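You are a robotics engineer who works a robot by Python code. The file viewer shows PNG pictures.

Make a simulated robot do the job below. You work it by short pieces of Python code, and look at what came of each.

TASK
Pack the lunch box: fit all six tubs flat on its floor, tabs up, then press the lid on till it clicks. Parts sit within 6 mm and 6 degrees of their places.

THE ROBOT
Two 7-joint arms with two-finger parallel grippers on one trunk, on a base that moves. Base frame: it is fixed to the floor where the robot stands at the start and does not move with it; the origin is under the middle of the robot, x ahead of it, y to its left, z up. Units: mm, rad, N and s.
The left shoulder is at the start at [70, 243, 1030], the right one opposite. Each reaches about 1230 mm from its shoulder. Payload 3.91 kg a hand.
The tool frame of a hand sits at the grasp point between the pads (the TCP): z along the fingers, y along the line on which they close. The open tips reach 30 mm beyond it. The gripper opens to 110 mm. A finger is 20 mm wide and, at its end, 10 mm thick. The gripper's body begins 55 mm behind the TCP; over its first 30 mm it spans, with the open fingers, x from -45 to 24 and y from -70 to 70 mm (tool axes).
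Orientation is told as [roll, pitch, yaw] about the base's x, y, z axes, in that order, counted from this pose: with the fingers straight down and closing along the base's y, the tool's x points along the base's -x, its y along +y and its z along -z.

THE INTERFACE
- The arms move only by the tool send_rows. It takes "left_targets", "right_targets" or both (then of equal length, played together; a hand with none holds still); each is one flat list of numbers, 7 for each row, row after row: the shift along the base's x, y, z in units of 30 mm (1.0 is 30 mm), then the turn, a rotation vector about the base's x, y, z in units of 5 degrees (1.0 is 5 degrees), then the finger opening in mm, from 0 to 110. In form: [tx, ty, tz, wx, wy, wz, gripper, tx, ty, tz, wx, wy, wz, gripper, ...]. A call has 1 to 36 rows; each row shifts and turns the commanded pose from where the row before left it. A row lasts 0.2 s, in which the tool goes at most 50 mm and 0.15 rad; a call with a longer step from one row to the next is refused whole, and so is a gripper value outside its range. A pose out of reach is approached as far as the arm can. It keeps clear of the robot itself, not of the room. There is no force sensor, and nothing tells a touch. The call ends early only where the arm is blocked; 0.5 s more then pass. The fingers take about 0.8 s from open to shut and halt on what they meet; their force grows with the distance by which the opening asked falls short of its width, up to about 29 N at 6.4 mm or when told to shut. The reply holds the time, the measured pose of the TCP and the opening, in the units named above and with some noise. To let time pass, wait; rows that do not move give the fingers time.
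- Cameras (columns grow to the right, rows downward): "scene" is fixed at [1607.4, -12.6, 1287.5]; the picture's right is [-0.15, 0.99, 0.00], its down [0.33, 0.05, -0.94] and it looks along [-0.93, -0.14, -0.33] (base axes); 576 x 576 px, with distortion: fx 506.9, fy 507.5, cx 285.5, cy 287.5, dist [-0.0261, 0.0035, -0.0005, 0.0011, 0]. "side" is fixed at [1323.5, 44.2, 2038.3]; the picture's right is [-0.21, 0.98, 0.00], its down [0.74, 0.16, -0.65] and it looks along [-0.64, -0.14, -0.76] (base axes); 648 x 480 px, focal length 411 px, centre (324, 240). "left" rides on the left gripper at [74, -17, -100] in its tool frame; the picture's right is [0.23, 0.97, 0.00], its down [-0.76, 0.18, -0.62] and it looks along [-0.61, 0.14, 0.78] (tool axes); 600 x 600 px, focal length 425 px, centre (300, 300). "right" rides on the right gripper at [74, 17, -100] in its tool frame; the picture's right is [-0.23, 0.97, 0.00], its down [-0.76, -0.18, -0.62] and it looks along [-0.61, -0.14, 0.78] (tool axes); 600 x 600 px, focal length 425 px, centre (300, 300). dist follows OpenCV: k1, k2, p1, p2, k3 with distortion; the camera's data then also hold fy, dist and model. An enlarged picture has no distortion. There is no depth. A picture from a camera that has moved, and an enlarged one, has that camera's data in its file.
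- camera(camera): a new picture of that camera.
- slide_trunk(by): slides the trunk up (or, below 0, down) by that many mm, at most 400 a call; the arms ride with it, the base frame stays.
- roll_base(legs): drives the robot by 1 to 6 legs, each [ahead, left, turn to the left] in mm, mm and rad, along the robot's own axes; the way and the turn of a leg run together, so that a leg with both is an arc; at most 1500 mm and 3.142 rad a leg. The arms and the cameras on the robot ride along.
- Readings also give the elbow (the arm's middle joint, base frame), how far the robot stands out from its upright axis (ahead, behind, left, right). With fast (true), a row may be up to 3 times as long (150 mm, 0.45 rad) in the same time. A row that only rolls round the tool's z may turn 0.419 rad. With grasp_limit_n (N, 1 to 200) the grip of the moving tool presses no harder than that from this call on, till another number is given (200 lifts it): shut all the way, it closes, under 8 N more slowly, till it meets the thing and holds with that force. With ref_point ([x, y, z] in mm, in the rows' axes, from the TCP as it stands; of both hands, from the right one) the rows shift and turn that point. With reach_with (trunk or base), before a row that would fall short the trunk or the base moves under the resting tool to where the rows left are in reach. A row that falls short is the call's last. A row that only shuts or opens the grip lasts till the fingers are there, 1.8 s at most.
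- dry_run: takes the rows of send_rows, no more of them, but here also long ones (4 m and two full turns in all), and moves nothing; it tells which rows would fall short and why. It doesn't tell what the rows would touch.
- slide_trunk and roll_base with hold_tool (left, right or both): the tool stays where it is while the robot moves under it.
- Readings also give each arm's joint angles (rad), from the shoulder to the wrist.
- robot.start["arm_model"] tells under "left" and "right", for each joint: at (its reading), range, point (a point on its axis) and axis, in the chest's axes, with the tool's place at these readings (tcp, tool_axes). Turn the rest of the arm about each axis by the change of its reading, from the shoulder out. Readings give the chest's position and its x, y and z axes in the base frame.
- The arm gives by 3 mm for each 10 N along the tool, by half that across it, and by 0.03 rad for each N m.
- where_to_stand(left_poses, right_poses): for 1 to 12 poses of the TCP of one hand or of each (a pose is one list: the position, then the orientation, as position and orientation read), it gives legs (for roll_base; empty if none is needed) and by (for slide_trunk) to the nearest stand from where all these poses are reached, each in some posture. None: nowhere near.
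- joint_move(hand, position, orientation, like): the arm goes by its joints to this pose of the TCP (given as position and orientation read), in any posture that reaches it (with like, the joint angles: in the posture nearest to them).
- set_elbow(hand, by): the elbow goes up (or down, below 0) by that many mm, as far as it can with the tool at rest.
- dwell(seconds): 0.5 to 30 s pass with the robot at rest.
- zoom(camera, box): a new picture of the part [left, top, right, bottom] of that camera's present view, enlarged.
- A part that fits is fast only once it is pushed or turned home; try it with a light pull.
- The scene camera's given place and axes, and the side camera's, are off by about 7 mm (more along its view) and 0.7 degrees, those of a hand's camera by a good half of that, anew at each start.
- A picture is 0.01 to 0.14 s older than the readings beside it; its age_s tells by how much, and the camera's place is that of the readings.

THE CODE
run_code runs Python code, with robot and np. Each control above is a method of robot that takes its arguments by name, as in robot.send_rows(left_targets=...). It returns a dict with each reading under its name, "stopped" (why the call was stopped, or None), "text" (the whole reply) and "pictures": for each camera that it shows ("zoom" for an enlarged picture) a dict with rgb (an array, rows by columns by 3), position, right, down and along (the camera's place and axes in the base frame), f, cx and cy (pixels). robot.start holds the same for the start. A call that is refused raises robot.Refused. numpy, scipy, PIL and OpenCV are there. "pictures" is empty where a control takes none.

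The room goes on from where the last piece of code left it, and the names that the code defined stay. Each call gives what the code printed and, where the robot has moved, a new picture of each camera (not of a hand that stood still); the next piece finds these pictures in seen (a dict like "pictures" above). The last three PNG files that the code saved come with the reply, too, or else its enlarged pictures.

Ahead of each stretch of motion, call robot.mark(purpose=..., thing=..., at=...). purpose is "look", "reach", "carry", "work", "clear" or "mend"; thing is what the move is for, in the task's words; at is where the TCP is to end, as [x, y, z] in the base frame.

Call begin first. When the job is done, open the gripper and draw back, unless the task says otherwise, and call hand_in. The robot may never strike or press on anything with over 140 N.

Request:
begin()

```text
The code runs in /workdir/runs/start0.
time_s: 0.0
left_position: [670.1, 142.7, 1180.4]
left_orientation: [-0.001, 0.001, 0.0]
left_finger_gap: 110.3
left_joint angles: [1.819, 0.689, -1.201, 1.84, -1.223, 2.011, -1.878]
left_elbow: [491.5, 559.3, 1152.8]
right_position: [634.6, -517.4, 1167.8]
right_orientation: [0.0, -0.002, 0.0]
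right_finger_gap: 110.1
right_joint angles: [-0.166, 2.152, 0.391, 1.81, 2.168, -1.595, 0.412]
right_elbow: [153.3, -688.5, 1328.7]
trunk travel left (down, up): [-475.0, 465.0]
robot x, y, heading: [-1.7, -0.2, -0.0]
stands out: [728.0, 270.0, 650.0, 786.0]
chest position: [7.4, -2.3, 1028.6]
chest axes: [[1.0, 0.0, -0.0079], [0.0, 1.0, 0.0019], [0.0079, -0.0019, 1.0]]
at 0 s; pictures: scene, right, left, side
```

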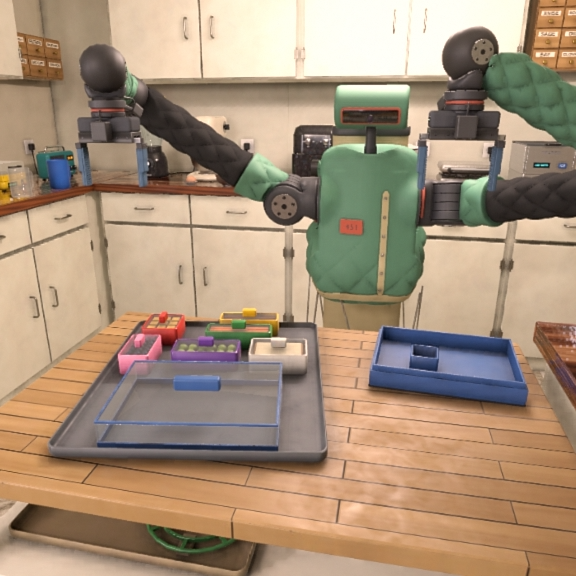

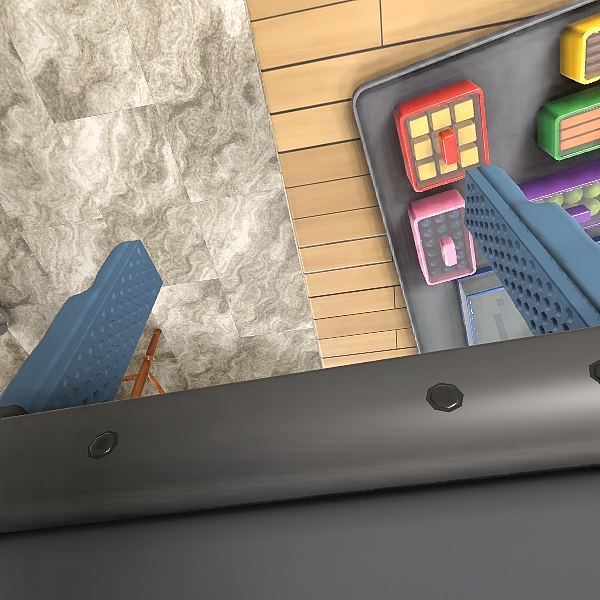

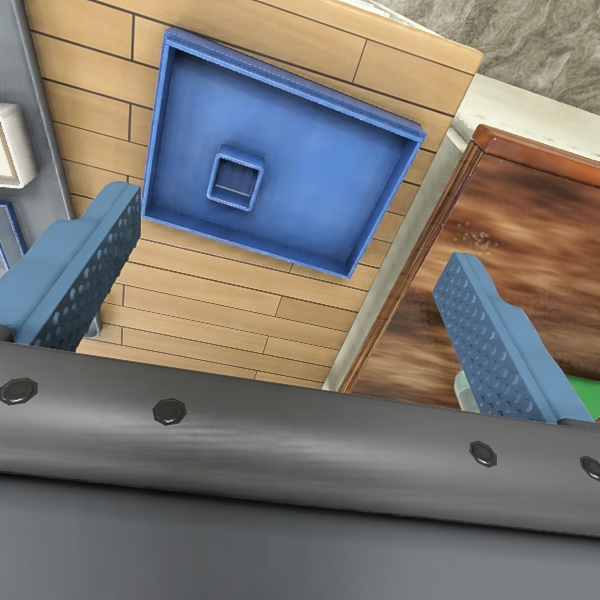

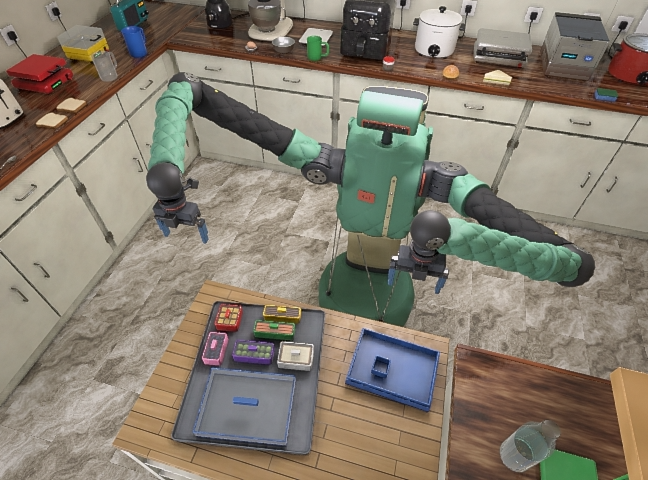

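```python
from PIL import Image
import pickle
print(robot.start.keys())
P=robot.start['pictures']
for k,v in P.items():
    print(k,{a:(b if a!='rgb' else b.shape) for a,b in v.items()})
Z={}
def zoom(name,cam,box,save=True):
    r=robot.zoom(camera=cam,box=box)
    p=r['pictures']['zoom']; Z[name]=p
    if save: Image.fromarray(p['rgb']).save(name+'.png')
    print(name,{a:(b if a!='rgb' else b.shape) for a,b in p.items()})
    return p
zoom('side_tubs','side',[195,285,325,385])
zoom('side_box','side',[335,315,450,420])
zoom('scene_tubs','scene',[110,270,320,420])
```

```text
dict_keys(['stopped', 'text', 'time_s', 'left_position', 'left_orientation', 'left_finger_gap', 'left_joint angles', 'left_elbow', 'right_position', 'right_orientation', 'right_finger_gap', 'right_joint angles', 'right_elbow', 'trunk travel left (down, up)', 'robot x, y, heading', 'stands out', 'chest position', 'chest axes', 'pictures', 'arm_model'])
scene {'position': array([1607.4,  -12.6, 1287.5]), 'right': array([-0.149 ,  0.9888,  0.    ]), 'down': array([ 0.3309,  0.0499, -0.9423]), 'along': array([-0.9318, -0.1404, -0.3346]), 'f': 506.9, 'cx': 285.5, 'cy': 287.5, 'fy': 507.5, 'dist': array([-0.0261,  0.0035, -0.0005,  0.0011,  0.    ]), 'model': 'radial', 'age_s': 0.089, 'rgb': (576, 576, 3)}
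right {'position': array([ 560.6, -499.1, 1269.1]), 'right': array([ 2.276e-01,  9.737e-01, -1.000e-04]), 'down': array([ 0.7622, -0.1781,  0.6223]), 'along': array([ 0.606 , -0.1417, -0.7828]), 'f': 424.9, 'cx': 300.0, 'cy': 300.0, 'age_s': 0.076, 'rgb': (600, 600, 3)}
left {'position': array([ 597. ,  126. , 1281.3]), 'right': array([-0.2259,  0.9741,  0.0023]), 'down': array([0.762 , 0.1752, 0.6235]), 'along': array([ 0.607 ,  0.1427, -0.7818]), 'f': 424.9, 'cx': 300.0, 'cy': 300.0, 'age_s': 0.07, 'rgb': (600, 600, 3)}
side {'position': array([1323.5,   44.2, 2038.3]), 'right': array([-0.2135,  0.9769,  0.    ]), 'down': array([ 0.7401,  0.1618, -0.6528]), 'along': array([-0.6377, -0.1394, -0.7576]), 'f': 410.8, 'cx': 324.0, 'cy': 240.0, 'age_s': 0.068, 'rgb': (480, 648, 3)}
side_tubs {'position': array([1323.5,   44.2, 2038.3]), 'right': array([-0.2135,  0.9769,  0.    ]), 'down': array([ 0.7401,  0.1618, -0.6528]), 'along': array([-0.6377, -0.1394, -0.7576]), 'f': 1971.7, 'cx': 631.2, 'cy': -216.0, 'age_s': 0.068, 'rgb': (480, 648, 3)}
side_box {'position': array([1323.5,   44.2, 2038.3]), 'right': array([-0.2135,  0.9769,  0.    ]), 'down': array([ 0.7401,  0.1618, -0.6528]), 'along': array([-0.6377, -0.1394, -0.7576]), 'f': 1877.8, 'cx': 10.9, 'cy': -342.9, 'age_s': 0.068, 'rgb': (480, 648, 3)}
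scene_tubs {'position': array([1607.4,  -12.6, 1287.5]), 'right': array([-0.149 ,  0.9888,  0.    ]), 'down': array([ 0.3309,  0.0499, -0.9423]), 'along': array([-0.9318, -0.1404, -0.3346]), 'f': 1382.9, 'cx': 481.7, 'cy': 130.1, 'age_s': 0.089, 'rgb': (576, 576, 3)}
at 0 s; pictures: side_tubs.png, side_box.png, scene_tubs.png
```

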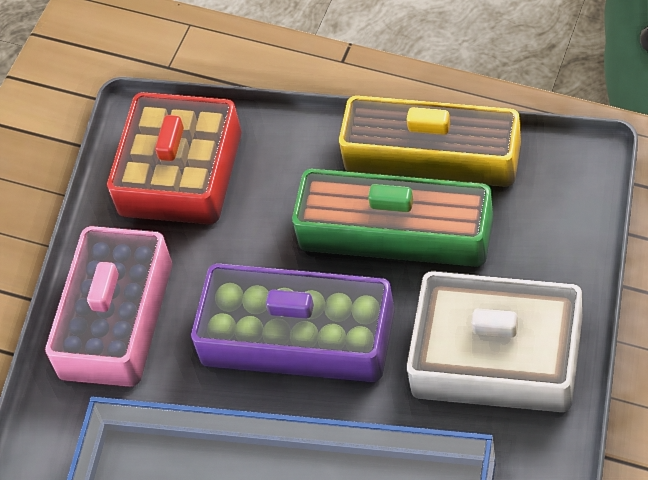

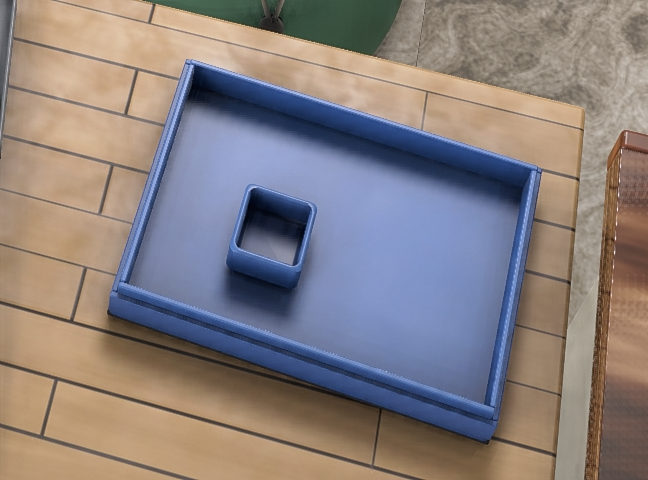

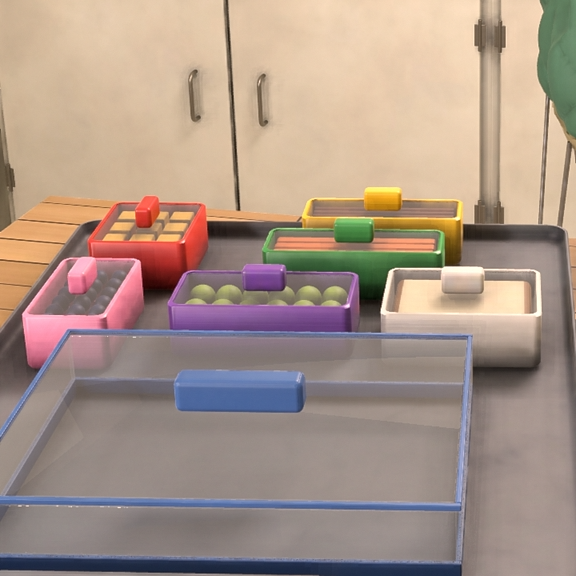

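```python
zoom('scene_box','scene',[360,290,540,430])
zoom('left_box','left',[130,10,440,320])
zoom('right_tubs','right',[360,0,600,300])
```

```text
scene_box {'position': array([1607.4,  -12.6, 1287.5]), 'right': array([-0.149 ,  0.9888,  0.    ]), 'down': array([ 0.3309,  0.0499, -0.9423]), 'along': array([-0.9318, -0.1404, -0.3346]), 'f': 1607.2, 'cx': -236.4, 'cy': 56.5, 'age_s': 0.089, 'rgb': (576, 576, 3)}
left_box {'position': array([ 597. ,  126. , 1281.3]), 'right': array([-0.2259,  0.9741,  0.0023]), 'down': array([0.762 , 0.1752, 0.6235]), 'along': array([ 0.607 ,  0.1427, -0.7818]), 'f': 822.3, 'cx': 329.0, 'cy': 561.3, 'age_s': 0.07, 'rgb': (600, 600, 3)}
right_tubs {'position': array([ 560.6, -499.1, 1269.1]), 'right': array([ 2.276e-01,  9.737e-01, -1.000e-04]), 'down': array([ 0.7622, -0.1781,  0.6223]), 'along': array([ 0.606 , -0.1417, -0.7828]), 'f': 849.8, 'cx': 0.0, 'cy': 600.0, 'age_s': 0.076, 'rgb': (600, 600, 3)}
at 0 s; pictures: scene_box.png, left_box.png, right_tubs.png
```

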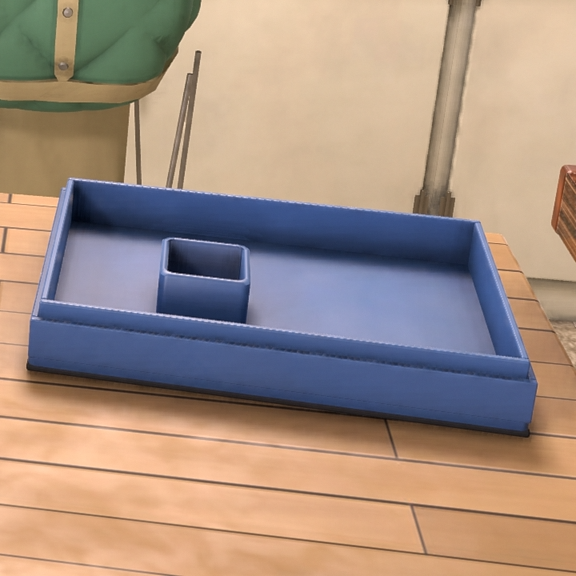

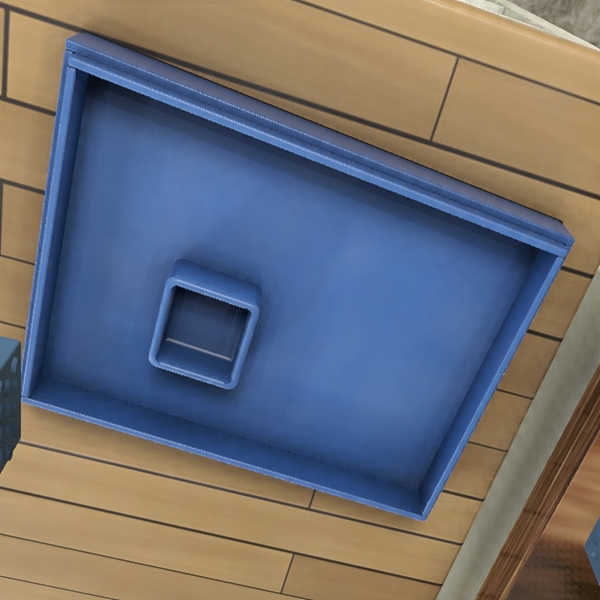

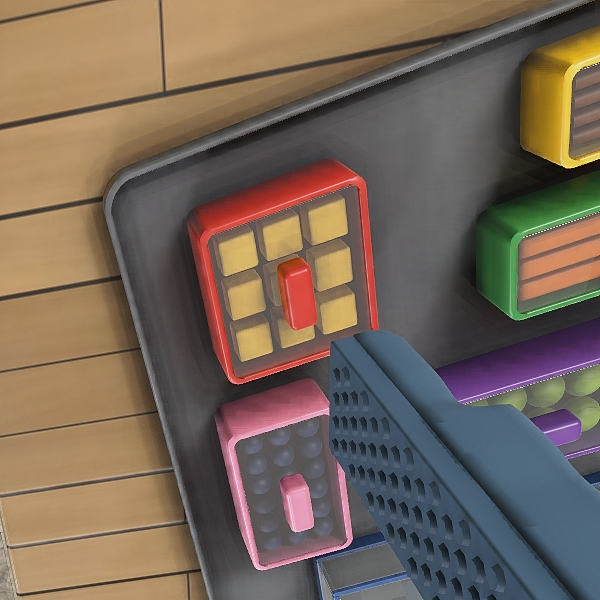

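```python
zoom('scene_lid','scene',[80,300,300,470])
zoom('side_lid','side',[175,355,315,460])
print(robot.start['arm_model'])
```

```text
scene_lid {'position': array([1607.4,  -12.6, 1287.5]), 'right': array([-0.149 ,  0.9888,  0.    ]), 'down': array([ 0.3309,  0.0499, -0.9423]), 'along': array([-0.9318, -0.1404, -0.3346]), 'f': 1315.0, 'cx': 538.2, 'cy': 33.1, 'age_s': 0.089, 'rgb': (576, 576, 3)}
side_lid {'position': array([1323.5,   44.2, 2038.3]), 'right': array([-0.2135,  0.9769,  0.    ]), 'down': array([ 0.7401,  0.1618, -0.6528]), 'along': array([-0.6377, -0.1394, -0.7576]), 'f': 1877.8, 'cx': 685.1, 'cy': -525.7, 'age_s': 0.068, 'rgb': (480, 648, 3)}
{'left': {'at': [1.81881, 0.68993, -1.20026, 1.83923, -1.22278, 2.01062, -1.87832], 'range': [[-1.15192, 2.96706], [-0.40143, 2.56563], [-2.56563, 2.56563], [0.03491, 2.51327], [-2.86234, 2.86234], [-2.00713, 2.00713], [-3.00197, 3.00197]], 'point': [[61.8, 157.8, 0.9], [61.8, 244.4, 0.8], [182.9, 347.7, 32.2], [483.3, 562.2, 124.3], [557.4, 440.3, 205.3], [648.1, 148.0, 352.1], [648.9, 147.8, 297.1]], 'axis': [[0.0, -1.0, 0.0019], [-0.2531, 0.0018, 0.9674], [-0.7462, -0.6368, -0.194], [0.4589, -0.2809, -0.8429], [-0.2672, 0.8612, -0.4324], [0.9531, 0.3025, 0.0135], [-0.0151, 0.0029, 0.9999]], 'slides': [False, False, False, False, False, False, False], 'tcp': [651.0, 147.4, 162.1], 'tool_axes': [[-0.9999, 0.0002, -0.0151], [0.0002, 1.0, -0.0029], [0.0151, -0.0029, -0.9999]]}, 'right': {'at': [-0.16528, 2.15269, 0.39148, 1.80903, 2.16735, -1.59453, 0.41225], 'range': [[-1.15192, 2.96706], [-0.40143, 2.56563], [-2.56563, 2.56563], [0.03491, 2.51327], [-2.86234, 2.86234], [-2.00713, 2.00713], [-3.00197, 3.00197]], 'point': [[61.8, -154.0, 1.5], [61.8, -240.6, 1.7], [75.8, -376.0, 90.0], [144.1, -684.0, 302.4], [301.9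, -648.2, 329.3], [612.6, -512.1, 341.6], [613.5, -512.3, 286.6]], 'axis': [[0.0, -1.0, 0.0019], [-0.9876, 0.0003, 0.1567], [0.0861, -0.8344, 0.5444], [-0.2559, 0.5096, 0.8215], [0.9154, 0.401, 0.0363], [0.401, -0.9161, 0.0092], [0.0153, -0.0033, -0.9999]], 'slides': [False, False, False, False, False, False, False], 'tcp': [615.5, -512.8, 151.7], 'tool_axes': [[-0.9999, -0.0004, -0.0153], [-0.0003, 1.0, -0.0034], [0.0153, -0.0033, -0.9999]]}}
at 0 s; pictures: scene_lid.png, side_lid.png
```

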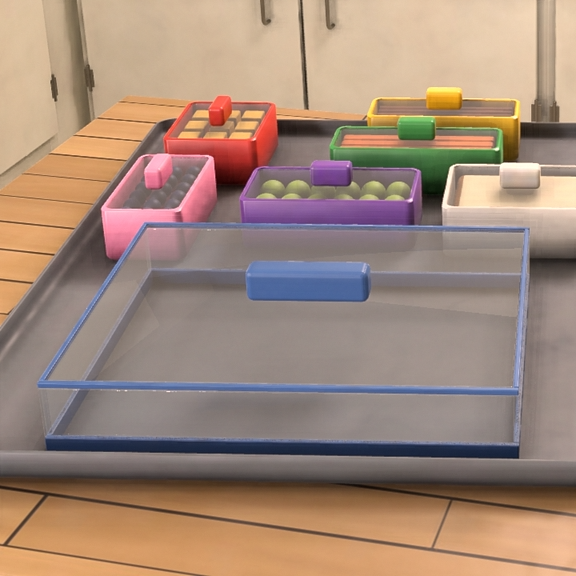

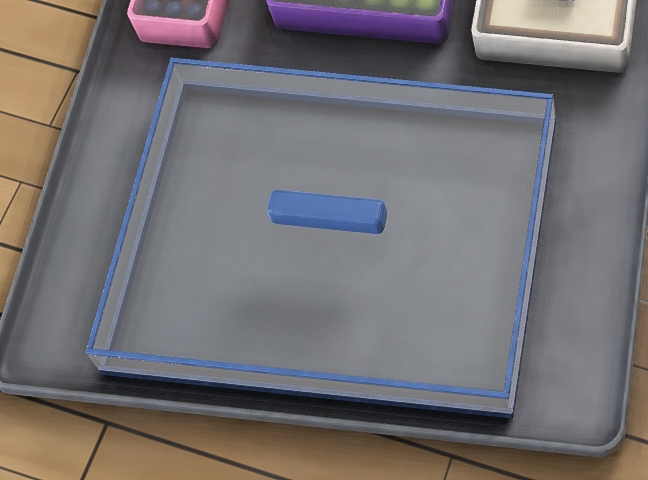

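```python
import cv2
np.set_printoptions(precision=1,suppress=True,linewidth=150)
def ray(p,uv):
    fy=p.get('fy',p['f'])
    x=(uv[0]-p['cx'])/p['f']; y=(uv[1]-p['cy'])/fy
    if 'dist' in p:
        K=np.array([[p['f'],0,p['cx']],[0,fy,p['cy']],[0,0,1.]])
        x,y=cv2.undistortPoints(np.array([[uv]],float),K,np.array(p['dist']))[0,0]
    d=p['along']+x*p['right']+y*p['down']
    return np.array(p['position'],float),d/np.linalg.norm(d)
def proj(p,X):
    X=np.atleast_2d(X)-p['position']
    z=X@p['along']
    return np.stack([p['cx']+p['f']*(X@p['right'])/z,p['cy']+p.get('fy',p['f'])*(X@p['down'])/z],-1)
def tri(obs):
    A=np.zeros((3,3));b=np.zeros(3)
    rs=[ray(p,uv) for p,uv in obs]
    for o,d in rs:
        M=np.eye(3)-np.outer(d,d);A+=M;b+=M@o
    X=np.linalg.solve(A,b)
    return X,[round(float(np.linalg.norm(np.cross(X-o,d))),1) for o,d in rs]
def onz(p,uv,z):
    o,d=ray(p,uv);return o+d*(z-o[2])/d[2]
bx={'left_box':[(70,55),(568,250),(425,519),(23,401)],'scene_box':[(69,179),(479,222),(529,360),(40,300)],'side_box':[(187,60),(541,168),(496,411),(117,284)]}
for i in range(4):
    print(tri([(Z[k],v[i]) for k,v in bx.items()]), tri([(Z[k],bx[k][i]) for k in ['scene_box','side_box']]), tri([(Z[k],bx[k][i]) for k in ['scene_box','left_box']]))
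ld={'scene_lid':[(145,224),(529,228),(519,390),(38,382)],'side_lid':[(170,58),(553,95),(511,397),(86,353)]}
for i in range(4): print(tri([(Z[k],v[i]) for k,v in ld.items()]))
tabs={'red':[(147,201),(169,131),(298,293)],'pink':[(83,262),(102,281),(299,503)],'purple':[(265,268),(289,298),None],'green':[(354,221),(391,192),None],'yellow':[(383,190),(428,115),None],'white':[(463,270),(495,317),None]}
for k,v in tabs.items():
    print(k,tri([(Z[n],u) for n,u in zip(['scene_tubs','side_tubs','right_tubs'],v) if u]),tri([(Z[n],u) for n,u in zip(['scene_tubs','side_tubs'],v) if u]))
```

```text
(array([672.9,  32.6, 878. ]), [3.6, 6.8, 7.3]) (array([684. ,  32.7, 886.6]), [5.3, 5.3]) (array([669.1,  35.8, 880.5]), [3.2, 3.2])
(array([701.3, 270.7, 877.4]), [4.1, 5.4, 5.5]) (array([712.8, 268.2, 887.1]), [2.0, 2.0]) (array([697.7, 271.7, 879.2]), [3.5, 3.5])
(array([869. , 250.1, 879.9]), [4.2, 6.6, 5.7]) (array([879.2, 247.4, 891. ]), [3.1, 3.1]) (array([864.7, 251.9, 881.4]), [4.2, 4.2])
(array([841. ,  13.4, 880.6]), [3.1, 6.4, 6.6]) (array([849.7,  13.6, 889.3]), [4.9, 4.9]) (array([836.4,  16.6, 882.5]), [2.5, 2.5])
(array([ 906.2, -376.4,  893.7]), [5.0, 5.0])
(array([ 879.8, -132.6,  896.5]), [4.5, 4.5])
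(array([1054.7, -110.2,  899.3]), [4.6, 4.6])
(array([1082.1, -354. ,  897.2]), [4.9, 4.9])
red (array([ 716.7, -399.7,  894.5]), [5.9, 6.9, 3.4]) (array([ 728.5, -393.7,  904.7]), [3.7, 3.7])
pink (array([ 827.6, -400.9,  895.3]), [6.8, 7.7, 3.9]) (array([ 839.4, -394.1,  907.4]), [4.2, 4.2])
purple (array([ 824.5, -277.1,  904.5]), [4.7, 4.7]) (array([ 824.5, -277.1,  904.5]), [4.7, 4.7])
green (array([ 740.6, -237.5,  904.3]), [4.0, 4.0]) (array([ 740.6, -237.5,  904.3]), [4.0, 4.0])
yellow (array([ 680.4, -230.2,  904. ]), [4.1, 4.1]) (array([ 680.4, -230.2,  904. ]), [4.1, 4.1])
white (array([ 810.5, -149.2,  905.6]), [4.4, 4.4]) (array([ 810.5, -149.2,  905.6]), [4.4, 4.4])
at 0 s; pictures: none, as the robot has not moved
```

```python
tb={'red':[(134,92),(239,99),(216,196),(107,187)],
'yellow':[(345,95),(521,108),(516,162),(338,145)],
'green':[(302,168),(492,182),(486,238),(291,221)],
'pink':[(84,226),(166,231),(133,361),(46,353)],
'purple':[(208,263),(394,277),(381,354),(191,338)],
'white':[(422,270),(583,282),(571,386),(406,371)]}
for k,v in tb.items():
    X=np.array([onz(Z['side_tubs'],u,880) for u in v])
    print(k,X.mean(0),[round(np.linalg.norm(X[i]-X[(i+1)%4]),1) for i in range(4)],[round(np.degrees(np.arctan2(*(X[(i+1)%4]-X[i])[[1,0]])),1) for i in range(4)])
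X=np.array([onz(Z['left_box'],u,879) for u in bx['left_box']]);print(X,[round(np.linalg.norm(X[i]-X[(i+1)%4]),1) for i in range(4)])
o=X[0];e2=(X[1]-X[0]+X[2]-X[3]);e2/=np.linalg.norm(e2);e1=np.array([e2[1],-e2[0],0])
print(np.degrees(np.arctan2(e1[1],e1[0])))
for u in [(167,274),(261,304),(234,392),(147,364)]:
    for z in (879,872):
        Y=onz(Z['left_box'],u,z)-o;print(z,Y@e1,Y@e2)
zoom('lb1','left',[130,20,250,140]);zoom('lb2','left',[190,130,290,230]);zoom('sb1','scene',[365,315,461,411])
```

```text
red [ 724.  -400.5  880. ] [np.float64(72.7), np.float64(74.2), np.float64(73.1), np.float64(73.1)] [np.float64(97.9), np.float64(8.1), np.float64(-82.9), np.float64(-172.2)]
yellow [ 676.  -236.4  880. ] [np.float64(121.0), np.float64(41.6), np.float64(120.4), np.float64(38.9)] [np.float64(97.5), np.float64(9.8), np.float64(-83.8), np.float64(-169.1)]
green [ 735.3 -244.6  880. ] [np.float64(127.1), np.float64(40.8), np.float64(128.1), np.float64(39.1)] [np.float64(97.6), np.float64(9.5), np.float64(-83.1), np.float64(-171.9)]
pink [ 834.7 -402.8  880. ] [np.float64(54.0), np.float64(89.2), np.float64(55.1), np.float64(87.6)] [np.float64(98.5), np.float64(8.0), np.float64(-83.1), np.float64(-172.8)]
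purple [ 820.  -284.1  880. ] [np.float64(120.4), np.float64(52.1), np.float64(119.9), np.float64(51.2)] [np.float64(97.7), np.float64(7.9), np.float64(-82.7), np.float64(-171.5)]
white [ 805.1 -156.2  880. ] [np.float64(103.4), np.float64(69.5), np.float64(102.5), np.float64(68.1)] [np.float64(97.7), np.float64(7.2), np.float64(-83.1), np.float64(-172.0)]
[[669.1  32.2 879. ]
 [697.  268.2 879. ]
 [864.7 248.3 879. ]
 [838.4  13.  879. ]] [np.float64(237.6), np.float64(168.9), np.float64(236.8), np.float64(170.4)]
-6.569050989896249
879 76.70841051709915 58.55088317688635
872 79.47576959129655 58.091600893752585
879 75.71628015949645 106.18366035095065
872 78.46637621479454 106.55318602262287
879 127.00881071204944 106.42575842020823
872 130.6513942489977 106.79949658624983
879 126.69166313037128 59.072743126968824
872 130.32872831516508 58.62254118102269
lb1 {'position': array([ 597. ,  126. , 1281.3]), 'right': array([-0.2,  1. ,  0. ]), 'down': array([0.8, 0.2, 0.6]), 'along': array([ 0.6,  0.1, -0.8]), 'f': 2124.4, 'cx': 850.0, 'cy': 1400.0, 'age_s': 0.07, 'rgb': (600, 600, 3)}
lb2 {'position': array([ 597. ,  126. , 1281.3]), 'right': array([-0.2,  1. ,  0. ]), 'down': array([0.8, 0.2, 0.6]), 'along': array([ 0.6,  0.1, -0.8]), 'f': 2549.3, 'cx': 660.0, 'cy': 1020.0, 'age_s': 0.07, 'rgb': (600, 600, 3)}
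sb1 {'position': array([1607.4,  -12.6, 1287.5]), 'right': array([-0.1,  1. ,  0. ]), 'down': array([ 0.3,  0. , -0.9]), 'along': array([-0.9, -0.1, -0.3]), 'f': 3020.9, 'cx': -473.8, 'cy': -163.1, 'age_s': 0.089, 'rgb': (576, 576, 3)}
at 0 s; pictures: lb1.png, lb2.png, sb1.png
```

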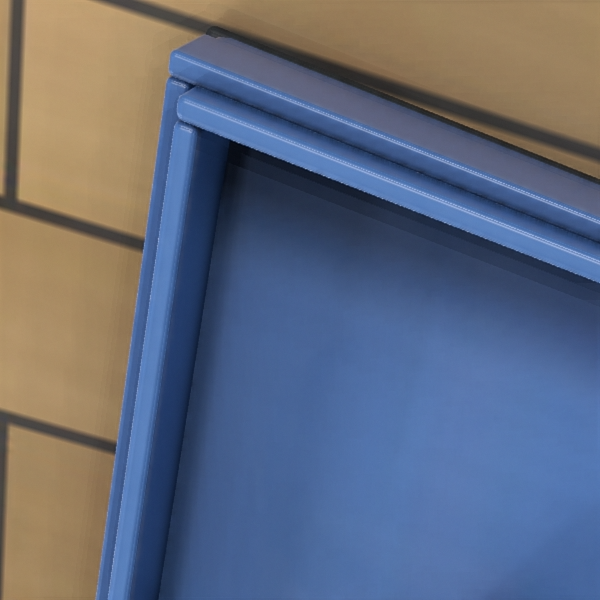

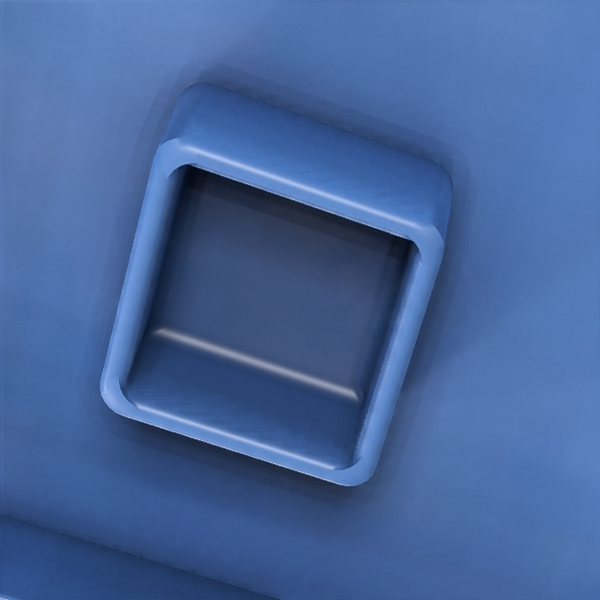

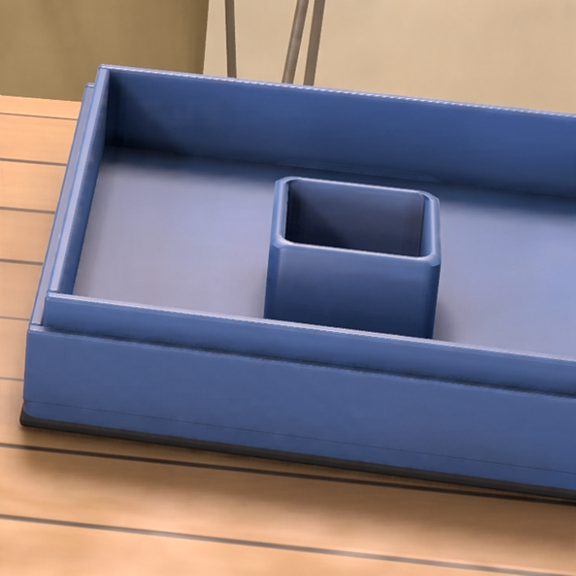

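```python
import io,contextlib
def zq(name,cam,box,save=True):
    with contextlib.redirect_stdout(io.StringIO()): return zoom(name,cam,box,save)
zq('sc_rh','scene',[62,100,158,196]);zq('sc_lh','scene',[412,120,508,216]);zq('sd_rh','side',[130,180,238,260])
S=robot.start
for n,h in (('sc_rh','right'),('sc_lh','left'),('sd_rh','right')):
    p=np.array(S[h+'_position'])
    print(n,proj(Z[n],[p+[dx,dy,-30] for dy in (-55,55) for dx in (-10,10)]))
```

```text
sc_rh [[165.8 507.5]
 [136.  515.8]
 [463.9 514.4]
 [439.1 522.9]]
sc_lh [[ 39.  409.5]
 [ 45.5 419.5]
 [416.2 417.8]
 [430.7 428.1]]
sd_rh [[243.9 300.8]
 [225.4 330.5]
 [453.1 336.6]
 [436.6 367.1]]
at 0 s; pictures: sc_rh.png, sc_lh.png, sd_rh.png
```

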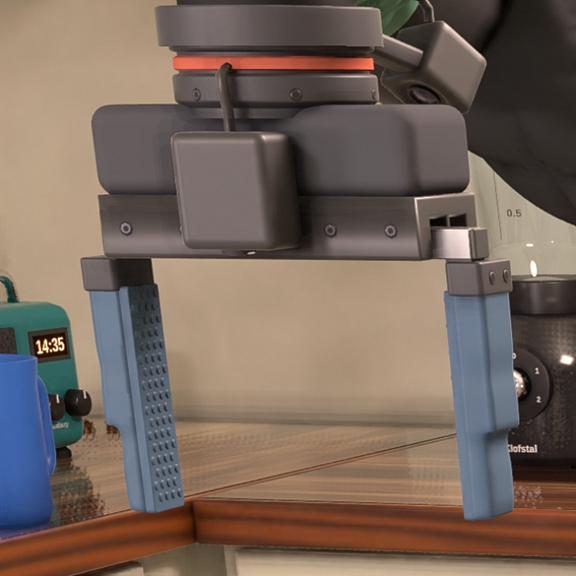

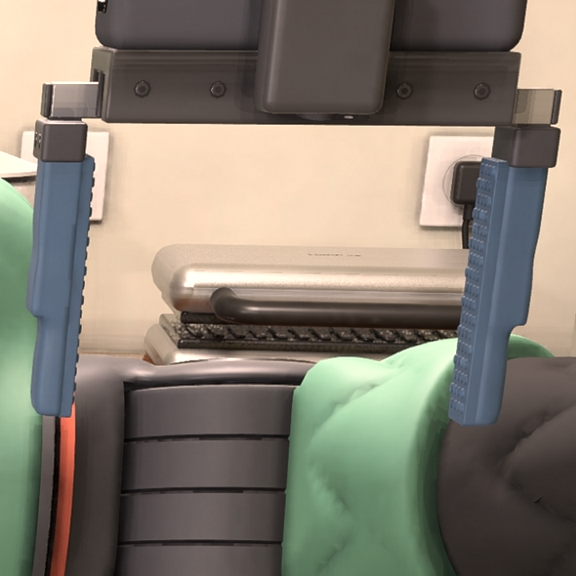

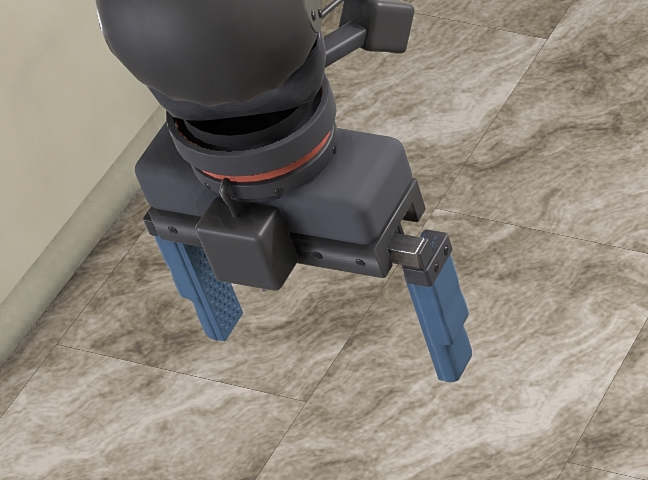

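```python
zq('sd_lh','side',[365,230,473,310]);zq('sd_t1','side',[195,295,303,375]);zq('sd_t2','side',[225,298,333,378])
p=np.array(S['left_position']);print(proj(Z['sd_lh'],[p+[dx,dy,-30] for dy in (-55,55) for dx in (-10,10)]))
```

```text
[[170.5 276.4]
 [165.6 312.9]
 [423.  320.3]
 [421.1 357.8]]
at 0 s; pictures: sd_lh.png, sd_t1.png, sd_t2.png
```

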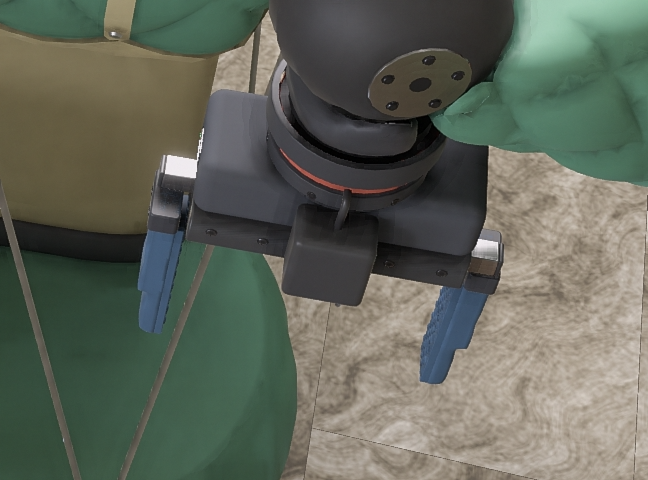

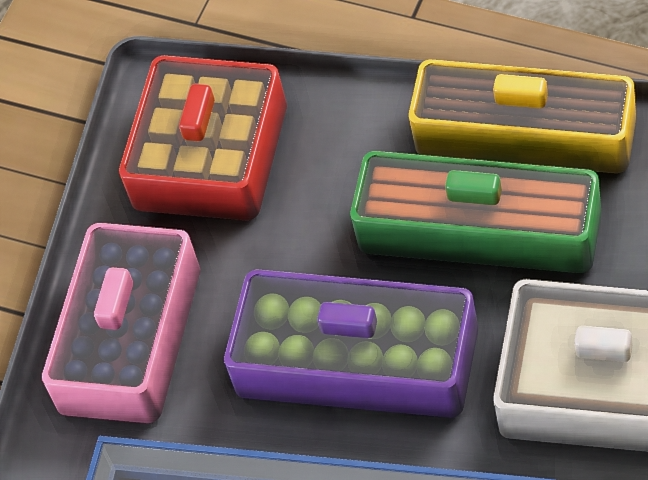

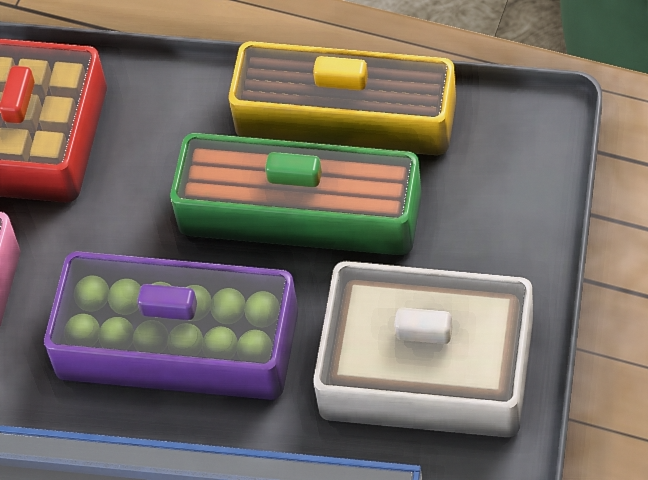

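```python
zq('sc_t1','scene',[112,295,208,391]);zq('sc_t2','scene',[200,290,312,402]);zq('r_t1','right',[385,70,505,190])
```

```text
at 0 s; pictures: sc_t1.png, sc_t2.png, r_t1.png
```

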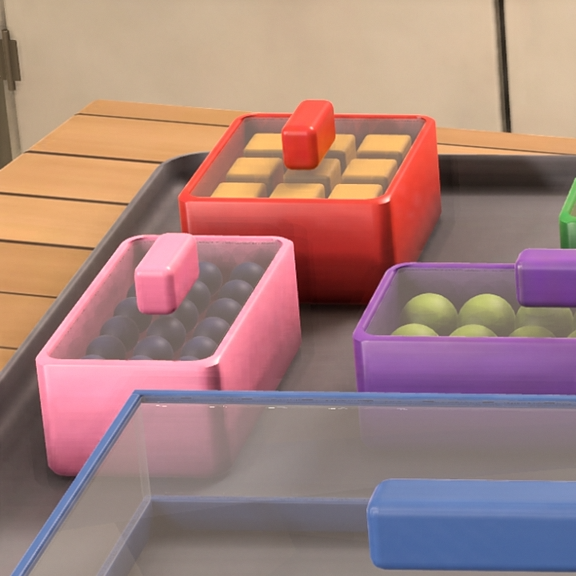

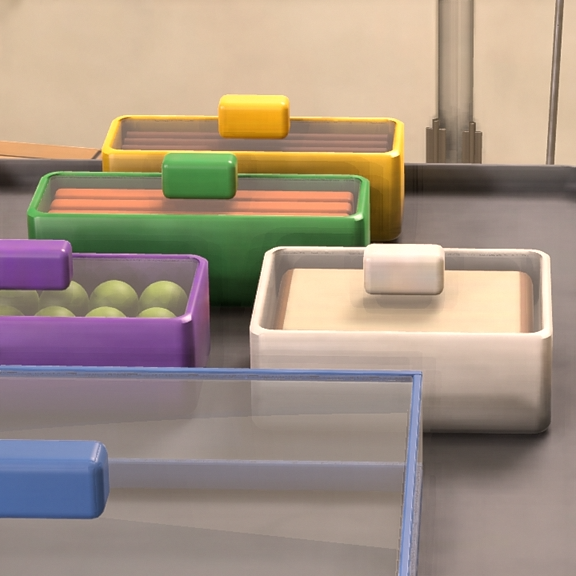

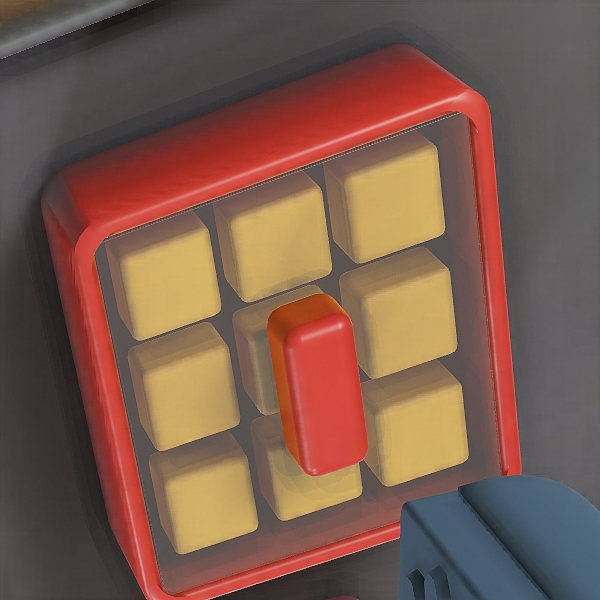

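```python
from scipy.spatial.transform import Rotation as Rot
from scipy.optimize import least_squares
CAM={}
for n in Z:
    for c in P:
        if np.allclose(Z[n]['position'],P[c]['position'],atol=3): CAM[n]=c
def corr(p,d):
    # d: rotvec (deg, camera axes), shift (mm, camera axes)
    R=np.stack([p['right'],p['down'],p['along']],1)
    U,_,Vt=np.linalg.svd(R);R=U@Vt
    R2=R@Rot.from_rotvec(np.radians(d[:3])).as_matrix()
    q=dict(p);q['right'],q['down'],q['along']=R2.T;q['position']=np.array(p['position'])+R@d[3:]
    return q
def rect(cx,cy,yaw,a,b,z):
    c,s=np.cos(np.radians(yaw)),np.sin(np.radians(yaw))
    return np.array([[cx+c*u*a/2-s*v*b/2,cy+s*u*a/2+c*v*b/2,z] for u,v in((-1,-1),(-1,1),(1,1),(1,-1))])
par={}
for c in P: par['c_'+c]=np.zeros(6)
par['box']=np.array([767,141,-6.6,169.5,237,879.])
par['lid']=np.array([975,-247,6.5,176,244,890.])
par['zt']=np.array([880.,896.])
init={'red':[724,-400,8,73,73],'yellow':[676,-236,8,39,120],'green':[735,-244,8,39,127],'pink':[835,-403,8,88,54],'purple':[820,-284,8,51,120],'white':[805,-156,8,68,103]}
for k,v in init.items(): par[k]=np.array(v,float)
def pack(par): return np.concatenate([par[k] for k in par])
def unpack(x,par):
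    o={};i=0
    for k in par: o[k]=x[i:i+len(par[k])];i+=len(par[k])
    return o
LP=np.array(S['left_position']);RP=np.array(S['right_position'])
pts=[] # (img, fn(par)->X, uv, sigma px)
def addp(img,fn,uv,s=2.): pts.append((img,fn,np.array(uv,float),s))
for img,p0,off,uv in [('sc_rh',RP,(10,-55),(155,513)),('sc_rh',RP,(-10,-55),(184,504)),('sc_rh',RP,(10,55),(465,521)),
  ('sc_lh',LP,(10,-55),(71,418)),('sc_lh',LP,(10,55),(466,426)),('sc_lh',LP,(-10,55),(448,416)),
  ('sd_rh',RP,(10,-55),(226,342)),('sd_rh',RP,(-10,-55),(243,312)),('sd_rh',RP,(10,55),(439,380)),
  ('sd_lh',LP,(10,-55),(161,335)),('sd_lh',LP,(10,55),(420,382))]:
    addp(img,lambda q,X=p0+[off[0],off[1],-30]:X,uv,4.)
for k,v in bx.items():
    for i in range(4): addp(k,lambda q,i=i:rect(*q['box'])[i],v[i],2.)
addp('lb1',lambda q:rect(*q['box'])[0],(180,91),3);addp('sb1',lambda q:rect(*q['box'])[0],(100,64),2);addp('sb1',lambda q:rect(*q['box'])[3],(47,294),2)
for k,v in ld.items():
    for i in range(4): addp(k,lambda q,i=i:rect(*q['lid'])[i],v[i],2.)
addp('sc_t1',lambda q:rect(*q['lid'])[0],(134,390),2);addp('sc_t2',lambda q:rect(*q['lid'])[1],(422,370),2);addp('sd_t1',lambda q:rect(*q['lid'])[0],(97,436),2);addp('sd_t2',lambda q:rect(*q['lid'])[1],(420,466),2)
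tabo={'red':{'sc_t1':(309,116),'sd_t1':(196,105),'r_t1':(324,392)},'pink':{'sc_t1':(166,252),'sd_t1':(112,291),'right_tubs':(299,507)},
'purple':{'sd_t1':(346,312),'sd_t2':(167,294),'scene_tubs':(265,267)},'green':{'sd_t1':(473,180),'sd_t2':(293,162),'sc_t2':(200,157)},
'yellow':{'sd_t1':(520,83),'sd_t2':(340,65),'sc_t2':(254,99)},'white':{'sd_t1':(603,335),'sd_t2':(423,317),'sc_t2':(404,250)}}
for k,v in tabo.items():
    for img,uv in v.items(): addp(img,lambda q,k=k:np.array([q[k][0],q[k][1],q['zt'][1]]),uv,2.5)
for k,v in tb.items():
    for i in range(4): addp('side_tubs',lambda q,k=k,i=i:rect(*q[k],q['zt'][0])[i],v[i],3.)
# points on top outer edges: (img,tub,edge index,uv); edge i joins corner i and i+1
eds=[]
def adde(img,k,i,*uvs):
    for uv in uvs: eds.append((img,k,i,np.array(uv,float)))
adde('sc_t1','red',0,(270,113),(400,115));adde('sc_t1','pink',0,(220,236),(270,237));adde('sc_t1','purple',0,(430,262),(500,263))
adde('sc_t2','yellow',0,(150,116),(360,118));adde('sc_t2','green',0,(80,171),(330,175));adde('sc_t2','white',0,(310,246),(510,249));adde('sc_t2','purple',0,(150,254))
adde('sc_t1','red',3,(205,158));adde('sc_t1','pink',3,(80,298));adde('sc_t1','purple',3,(371,299))
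adde('r_t1','red',1,(498,200),(517,420));adde('r_t1','red',2,(250,583),(380,544))
def res(x):
    q=unpack(x,par);r=[]
    C={n:corr(Z[n],q['c_'+CAM[n]]) for n in set([p[0] for p in pts]+[e[0] for e in eds])}
    for img,fn,uv,s in pts: r+=list((proj(C[img],fn(q))[0]-uv)/s)
    for img,k,i,uv in eds:
        Q=proj(C[img],rect(*q[k],q['zt'][0]));a,b=Q[i],Q[(i+1)%4];d=(b-a)/np.linalg.norm(b-a)
        r.append((d[0]*(uv-a)[1]-d[1]*(uv-a)[0])/2.)
    for c in P:
        s=1 if c in('scene','side') else .55
        r+=list(q['c_'+c]/(s*np.array([.45,.45,.45,4,4,7])))
    return np.array(r)
sol=least_squares(res,pack(par));Q=unpack(sol.x,par)
np.set_printoptions(precision=2)
for k,v in Q.items():print(k,v)
r=res(sol.x);print(np.sqrt((r**2).mean()))
for i,p in enumerate(pts):
    if np.abs(r[2*i:2*i+2]).max()>1.3:print(p[0],p[2],r[2*i:2*i+2]*p[3])
print(r[2*len(pts):])
```

```text
c_scene [ 0.35 -0.07 -0.11 -6.44  5.94  4.22]
c_right [-0.11  0.06 -0.    0.38  1.65  1.27]
c_left [ 0.14  0.03 -0.05 -0.65 -0.63 -2.84]
c_side [ 0.41 -0.05 -0.44  1.45 -0.68  0.24]
box [763.91 139.24  -6.57 168.78 238.45 880.18]
lid [ 970.49 -248.25    7.34  177.66  246.57  889.19]
zt [882.8  897.63]
red [ 717.08 -400.94    7.01   76.92   71.58]
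yellow [ 666.22 -236.8     7.66   39.58  120.75]
green [ 726.75 -244.21    7.56   40.34  127.69]
pink [ 827.57 -402.43    8.04   88.43   54.91]
purple [ 812.01 -283.26    7.79   52.56  119.59]
white [ 795.86 -155.16    7.65   69.1   103.  ]
0.4996625434555219
left_box [ 23. 401.] [-1.17 -2.68]
side_box [187.  60.] [4.28 0.35]
side_box [541. 168.] [-2.82 -0.77]
side_tubs [216. 196.] [-4.5   3.21]
[ 0.44  0.64 -0.09  0.26 -0.49 -0.27  0.18  0.34 -0.57  0.29 -0.33  0.28  0.17 -0.28 -0.15  0.22 -0.02  0.38  0.33 -1.16  0.78 -0.15 -0.25 -1.61
  1.49  0.6  -0.43  0.22 -0.01  0.17  0.75  0.33  0.56  0.12 -0.22 -0.3  -0.29 -0.74  0.9  -0.12 -0.99  0.36 -0.17  0.03]
at 0 s; pictures: none, as the robot has not moved
```

```python
def cc(n): return corr(Z[n],Q['c_'+CAM[n]])
def ortho(p,cx,cy,yaw,z,hu,hv,s=6):
    # rows: u (object x), cols: v (object y)
    u=np.arange(-hu*s,hu*s)/s;v=np.arange(-hv*s,hv*s)/s
    U,V=np.meshgrid(u,v,indexing='ij');c,sn=np.cos(np.radians(yaw)),np.sin(np.radians(yaw))
    X=np.stack([cx+c*U-sn*V,cy+sn*U+c*V,np.full_like(U,z)],-1).reshape(-1,3)
    uv=proj(p,X).reshape(*U.shape,2).astype(np.float32)
    return cv2.remap(np.ascontiguousarray(p['rgb']),uv[...,0]-.5,uv[...,1]-.5,cv2.INTER_CUBIC)
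def box_on(im,a,b,s=6,col=(0,255,255),du=0,dv=0):
    h,w=im.shape[:2]
    cv2.rectangle(im,(int(round(w/2+(dv-b/2)*s)),int(round(h/2+(du-a/2)*s))),(int(round(w/2+(dv+b/2)*s)),int(round(h/2+(du+a/2)*s))),col,1);return im
ims=[]
for k,n in [('red','sd_t1'),('red','right_tubs'),('pink','sd_t1'),('pink','right_tubs')]:
    t=Q[k];ims.append(box_on(ortho(cc(n),*t[:3],Q['zt'][0],50,45,5),t[3],t[4],5))
Image.fromarray(np.vstack([np.hstack(ims[:2]),np.hstack(ims[2:])])).save('a.png')
ims=[]
for k,n in [('yellow','sd_t2'),('green','sd_t2'),('purple','sd_t2'),('white','sd_t2')]:
    t=Q[k];ims.append(box_on(ortho(cc(n),*t[:3],Q['zt'][0],42,70,5),t[3],t[4],5))
Image.fromarray(np.vstack([np.hstack(ims[:2]),np.hstack(ims[2:])])).save('b.png')
t=Q['box'];Image.fromarray(box_on(ortho(cc('left_box'),*t[:3],t[5],95,130,5),t[3],t[4],5)).save('c.png')
```

```text
at 0 s; pictures: a.png, b.png, c.png
```

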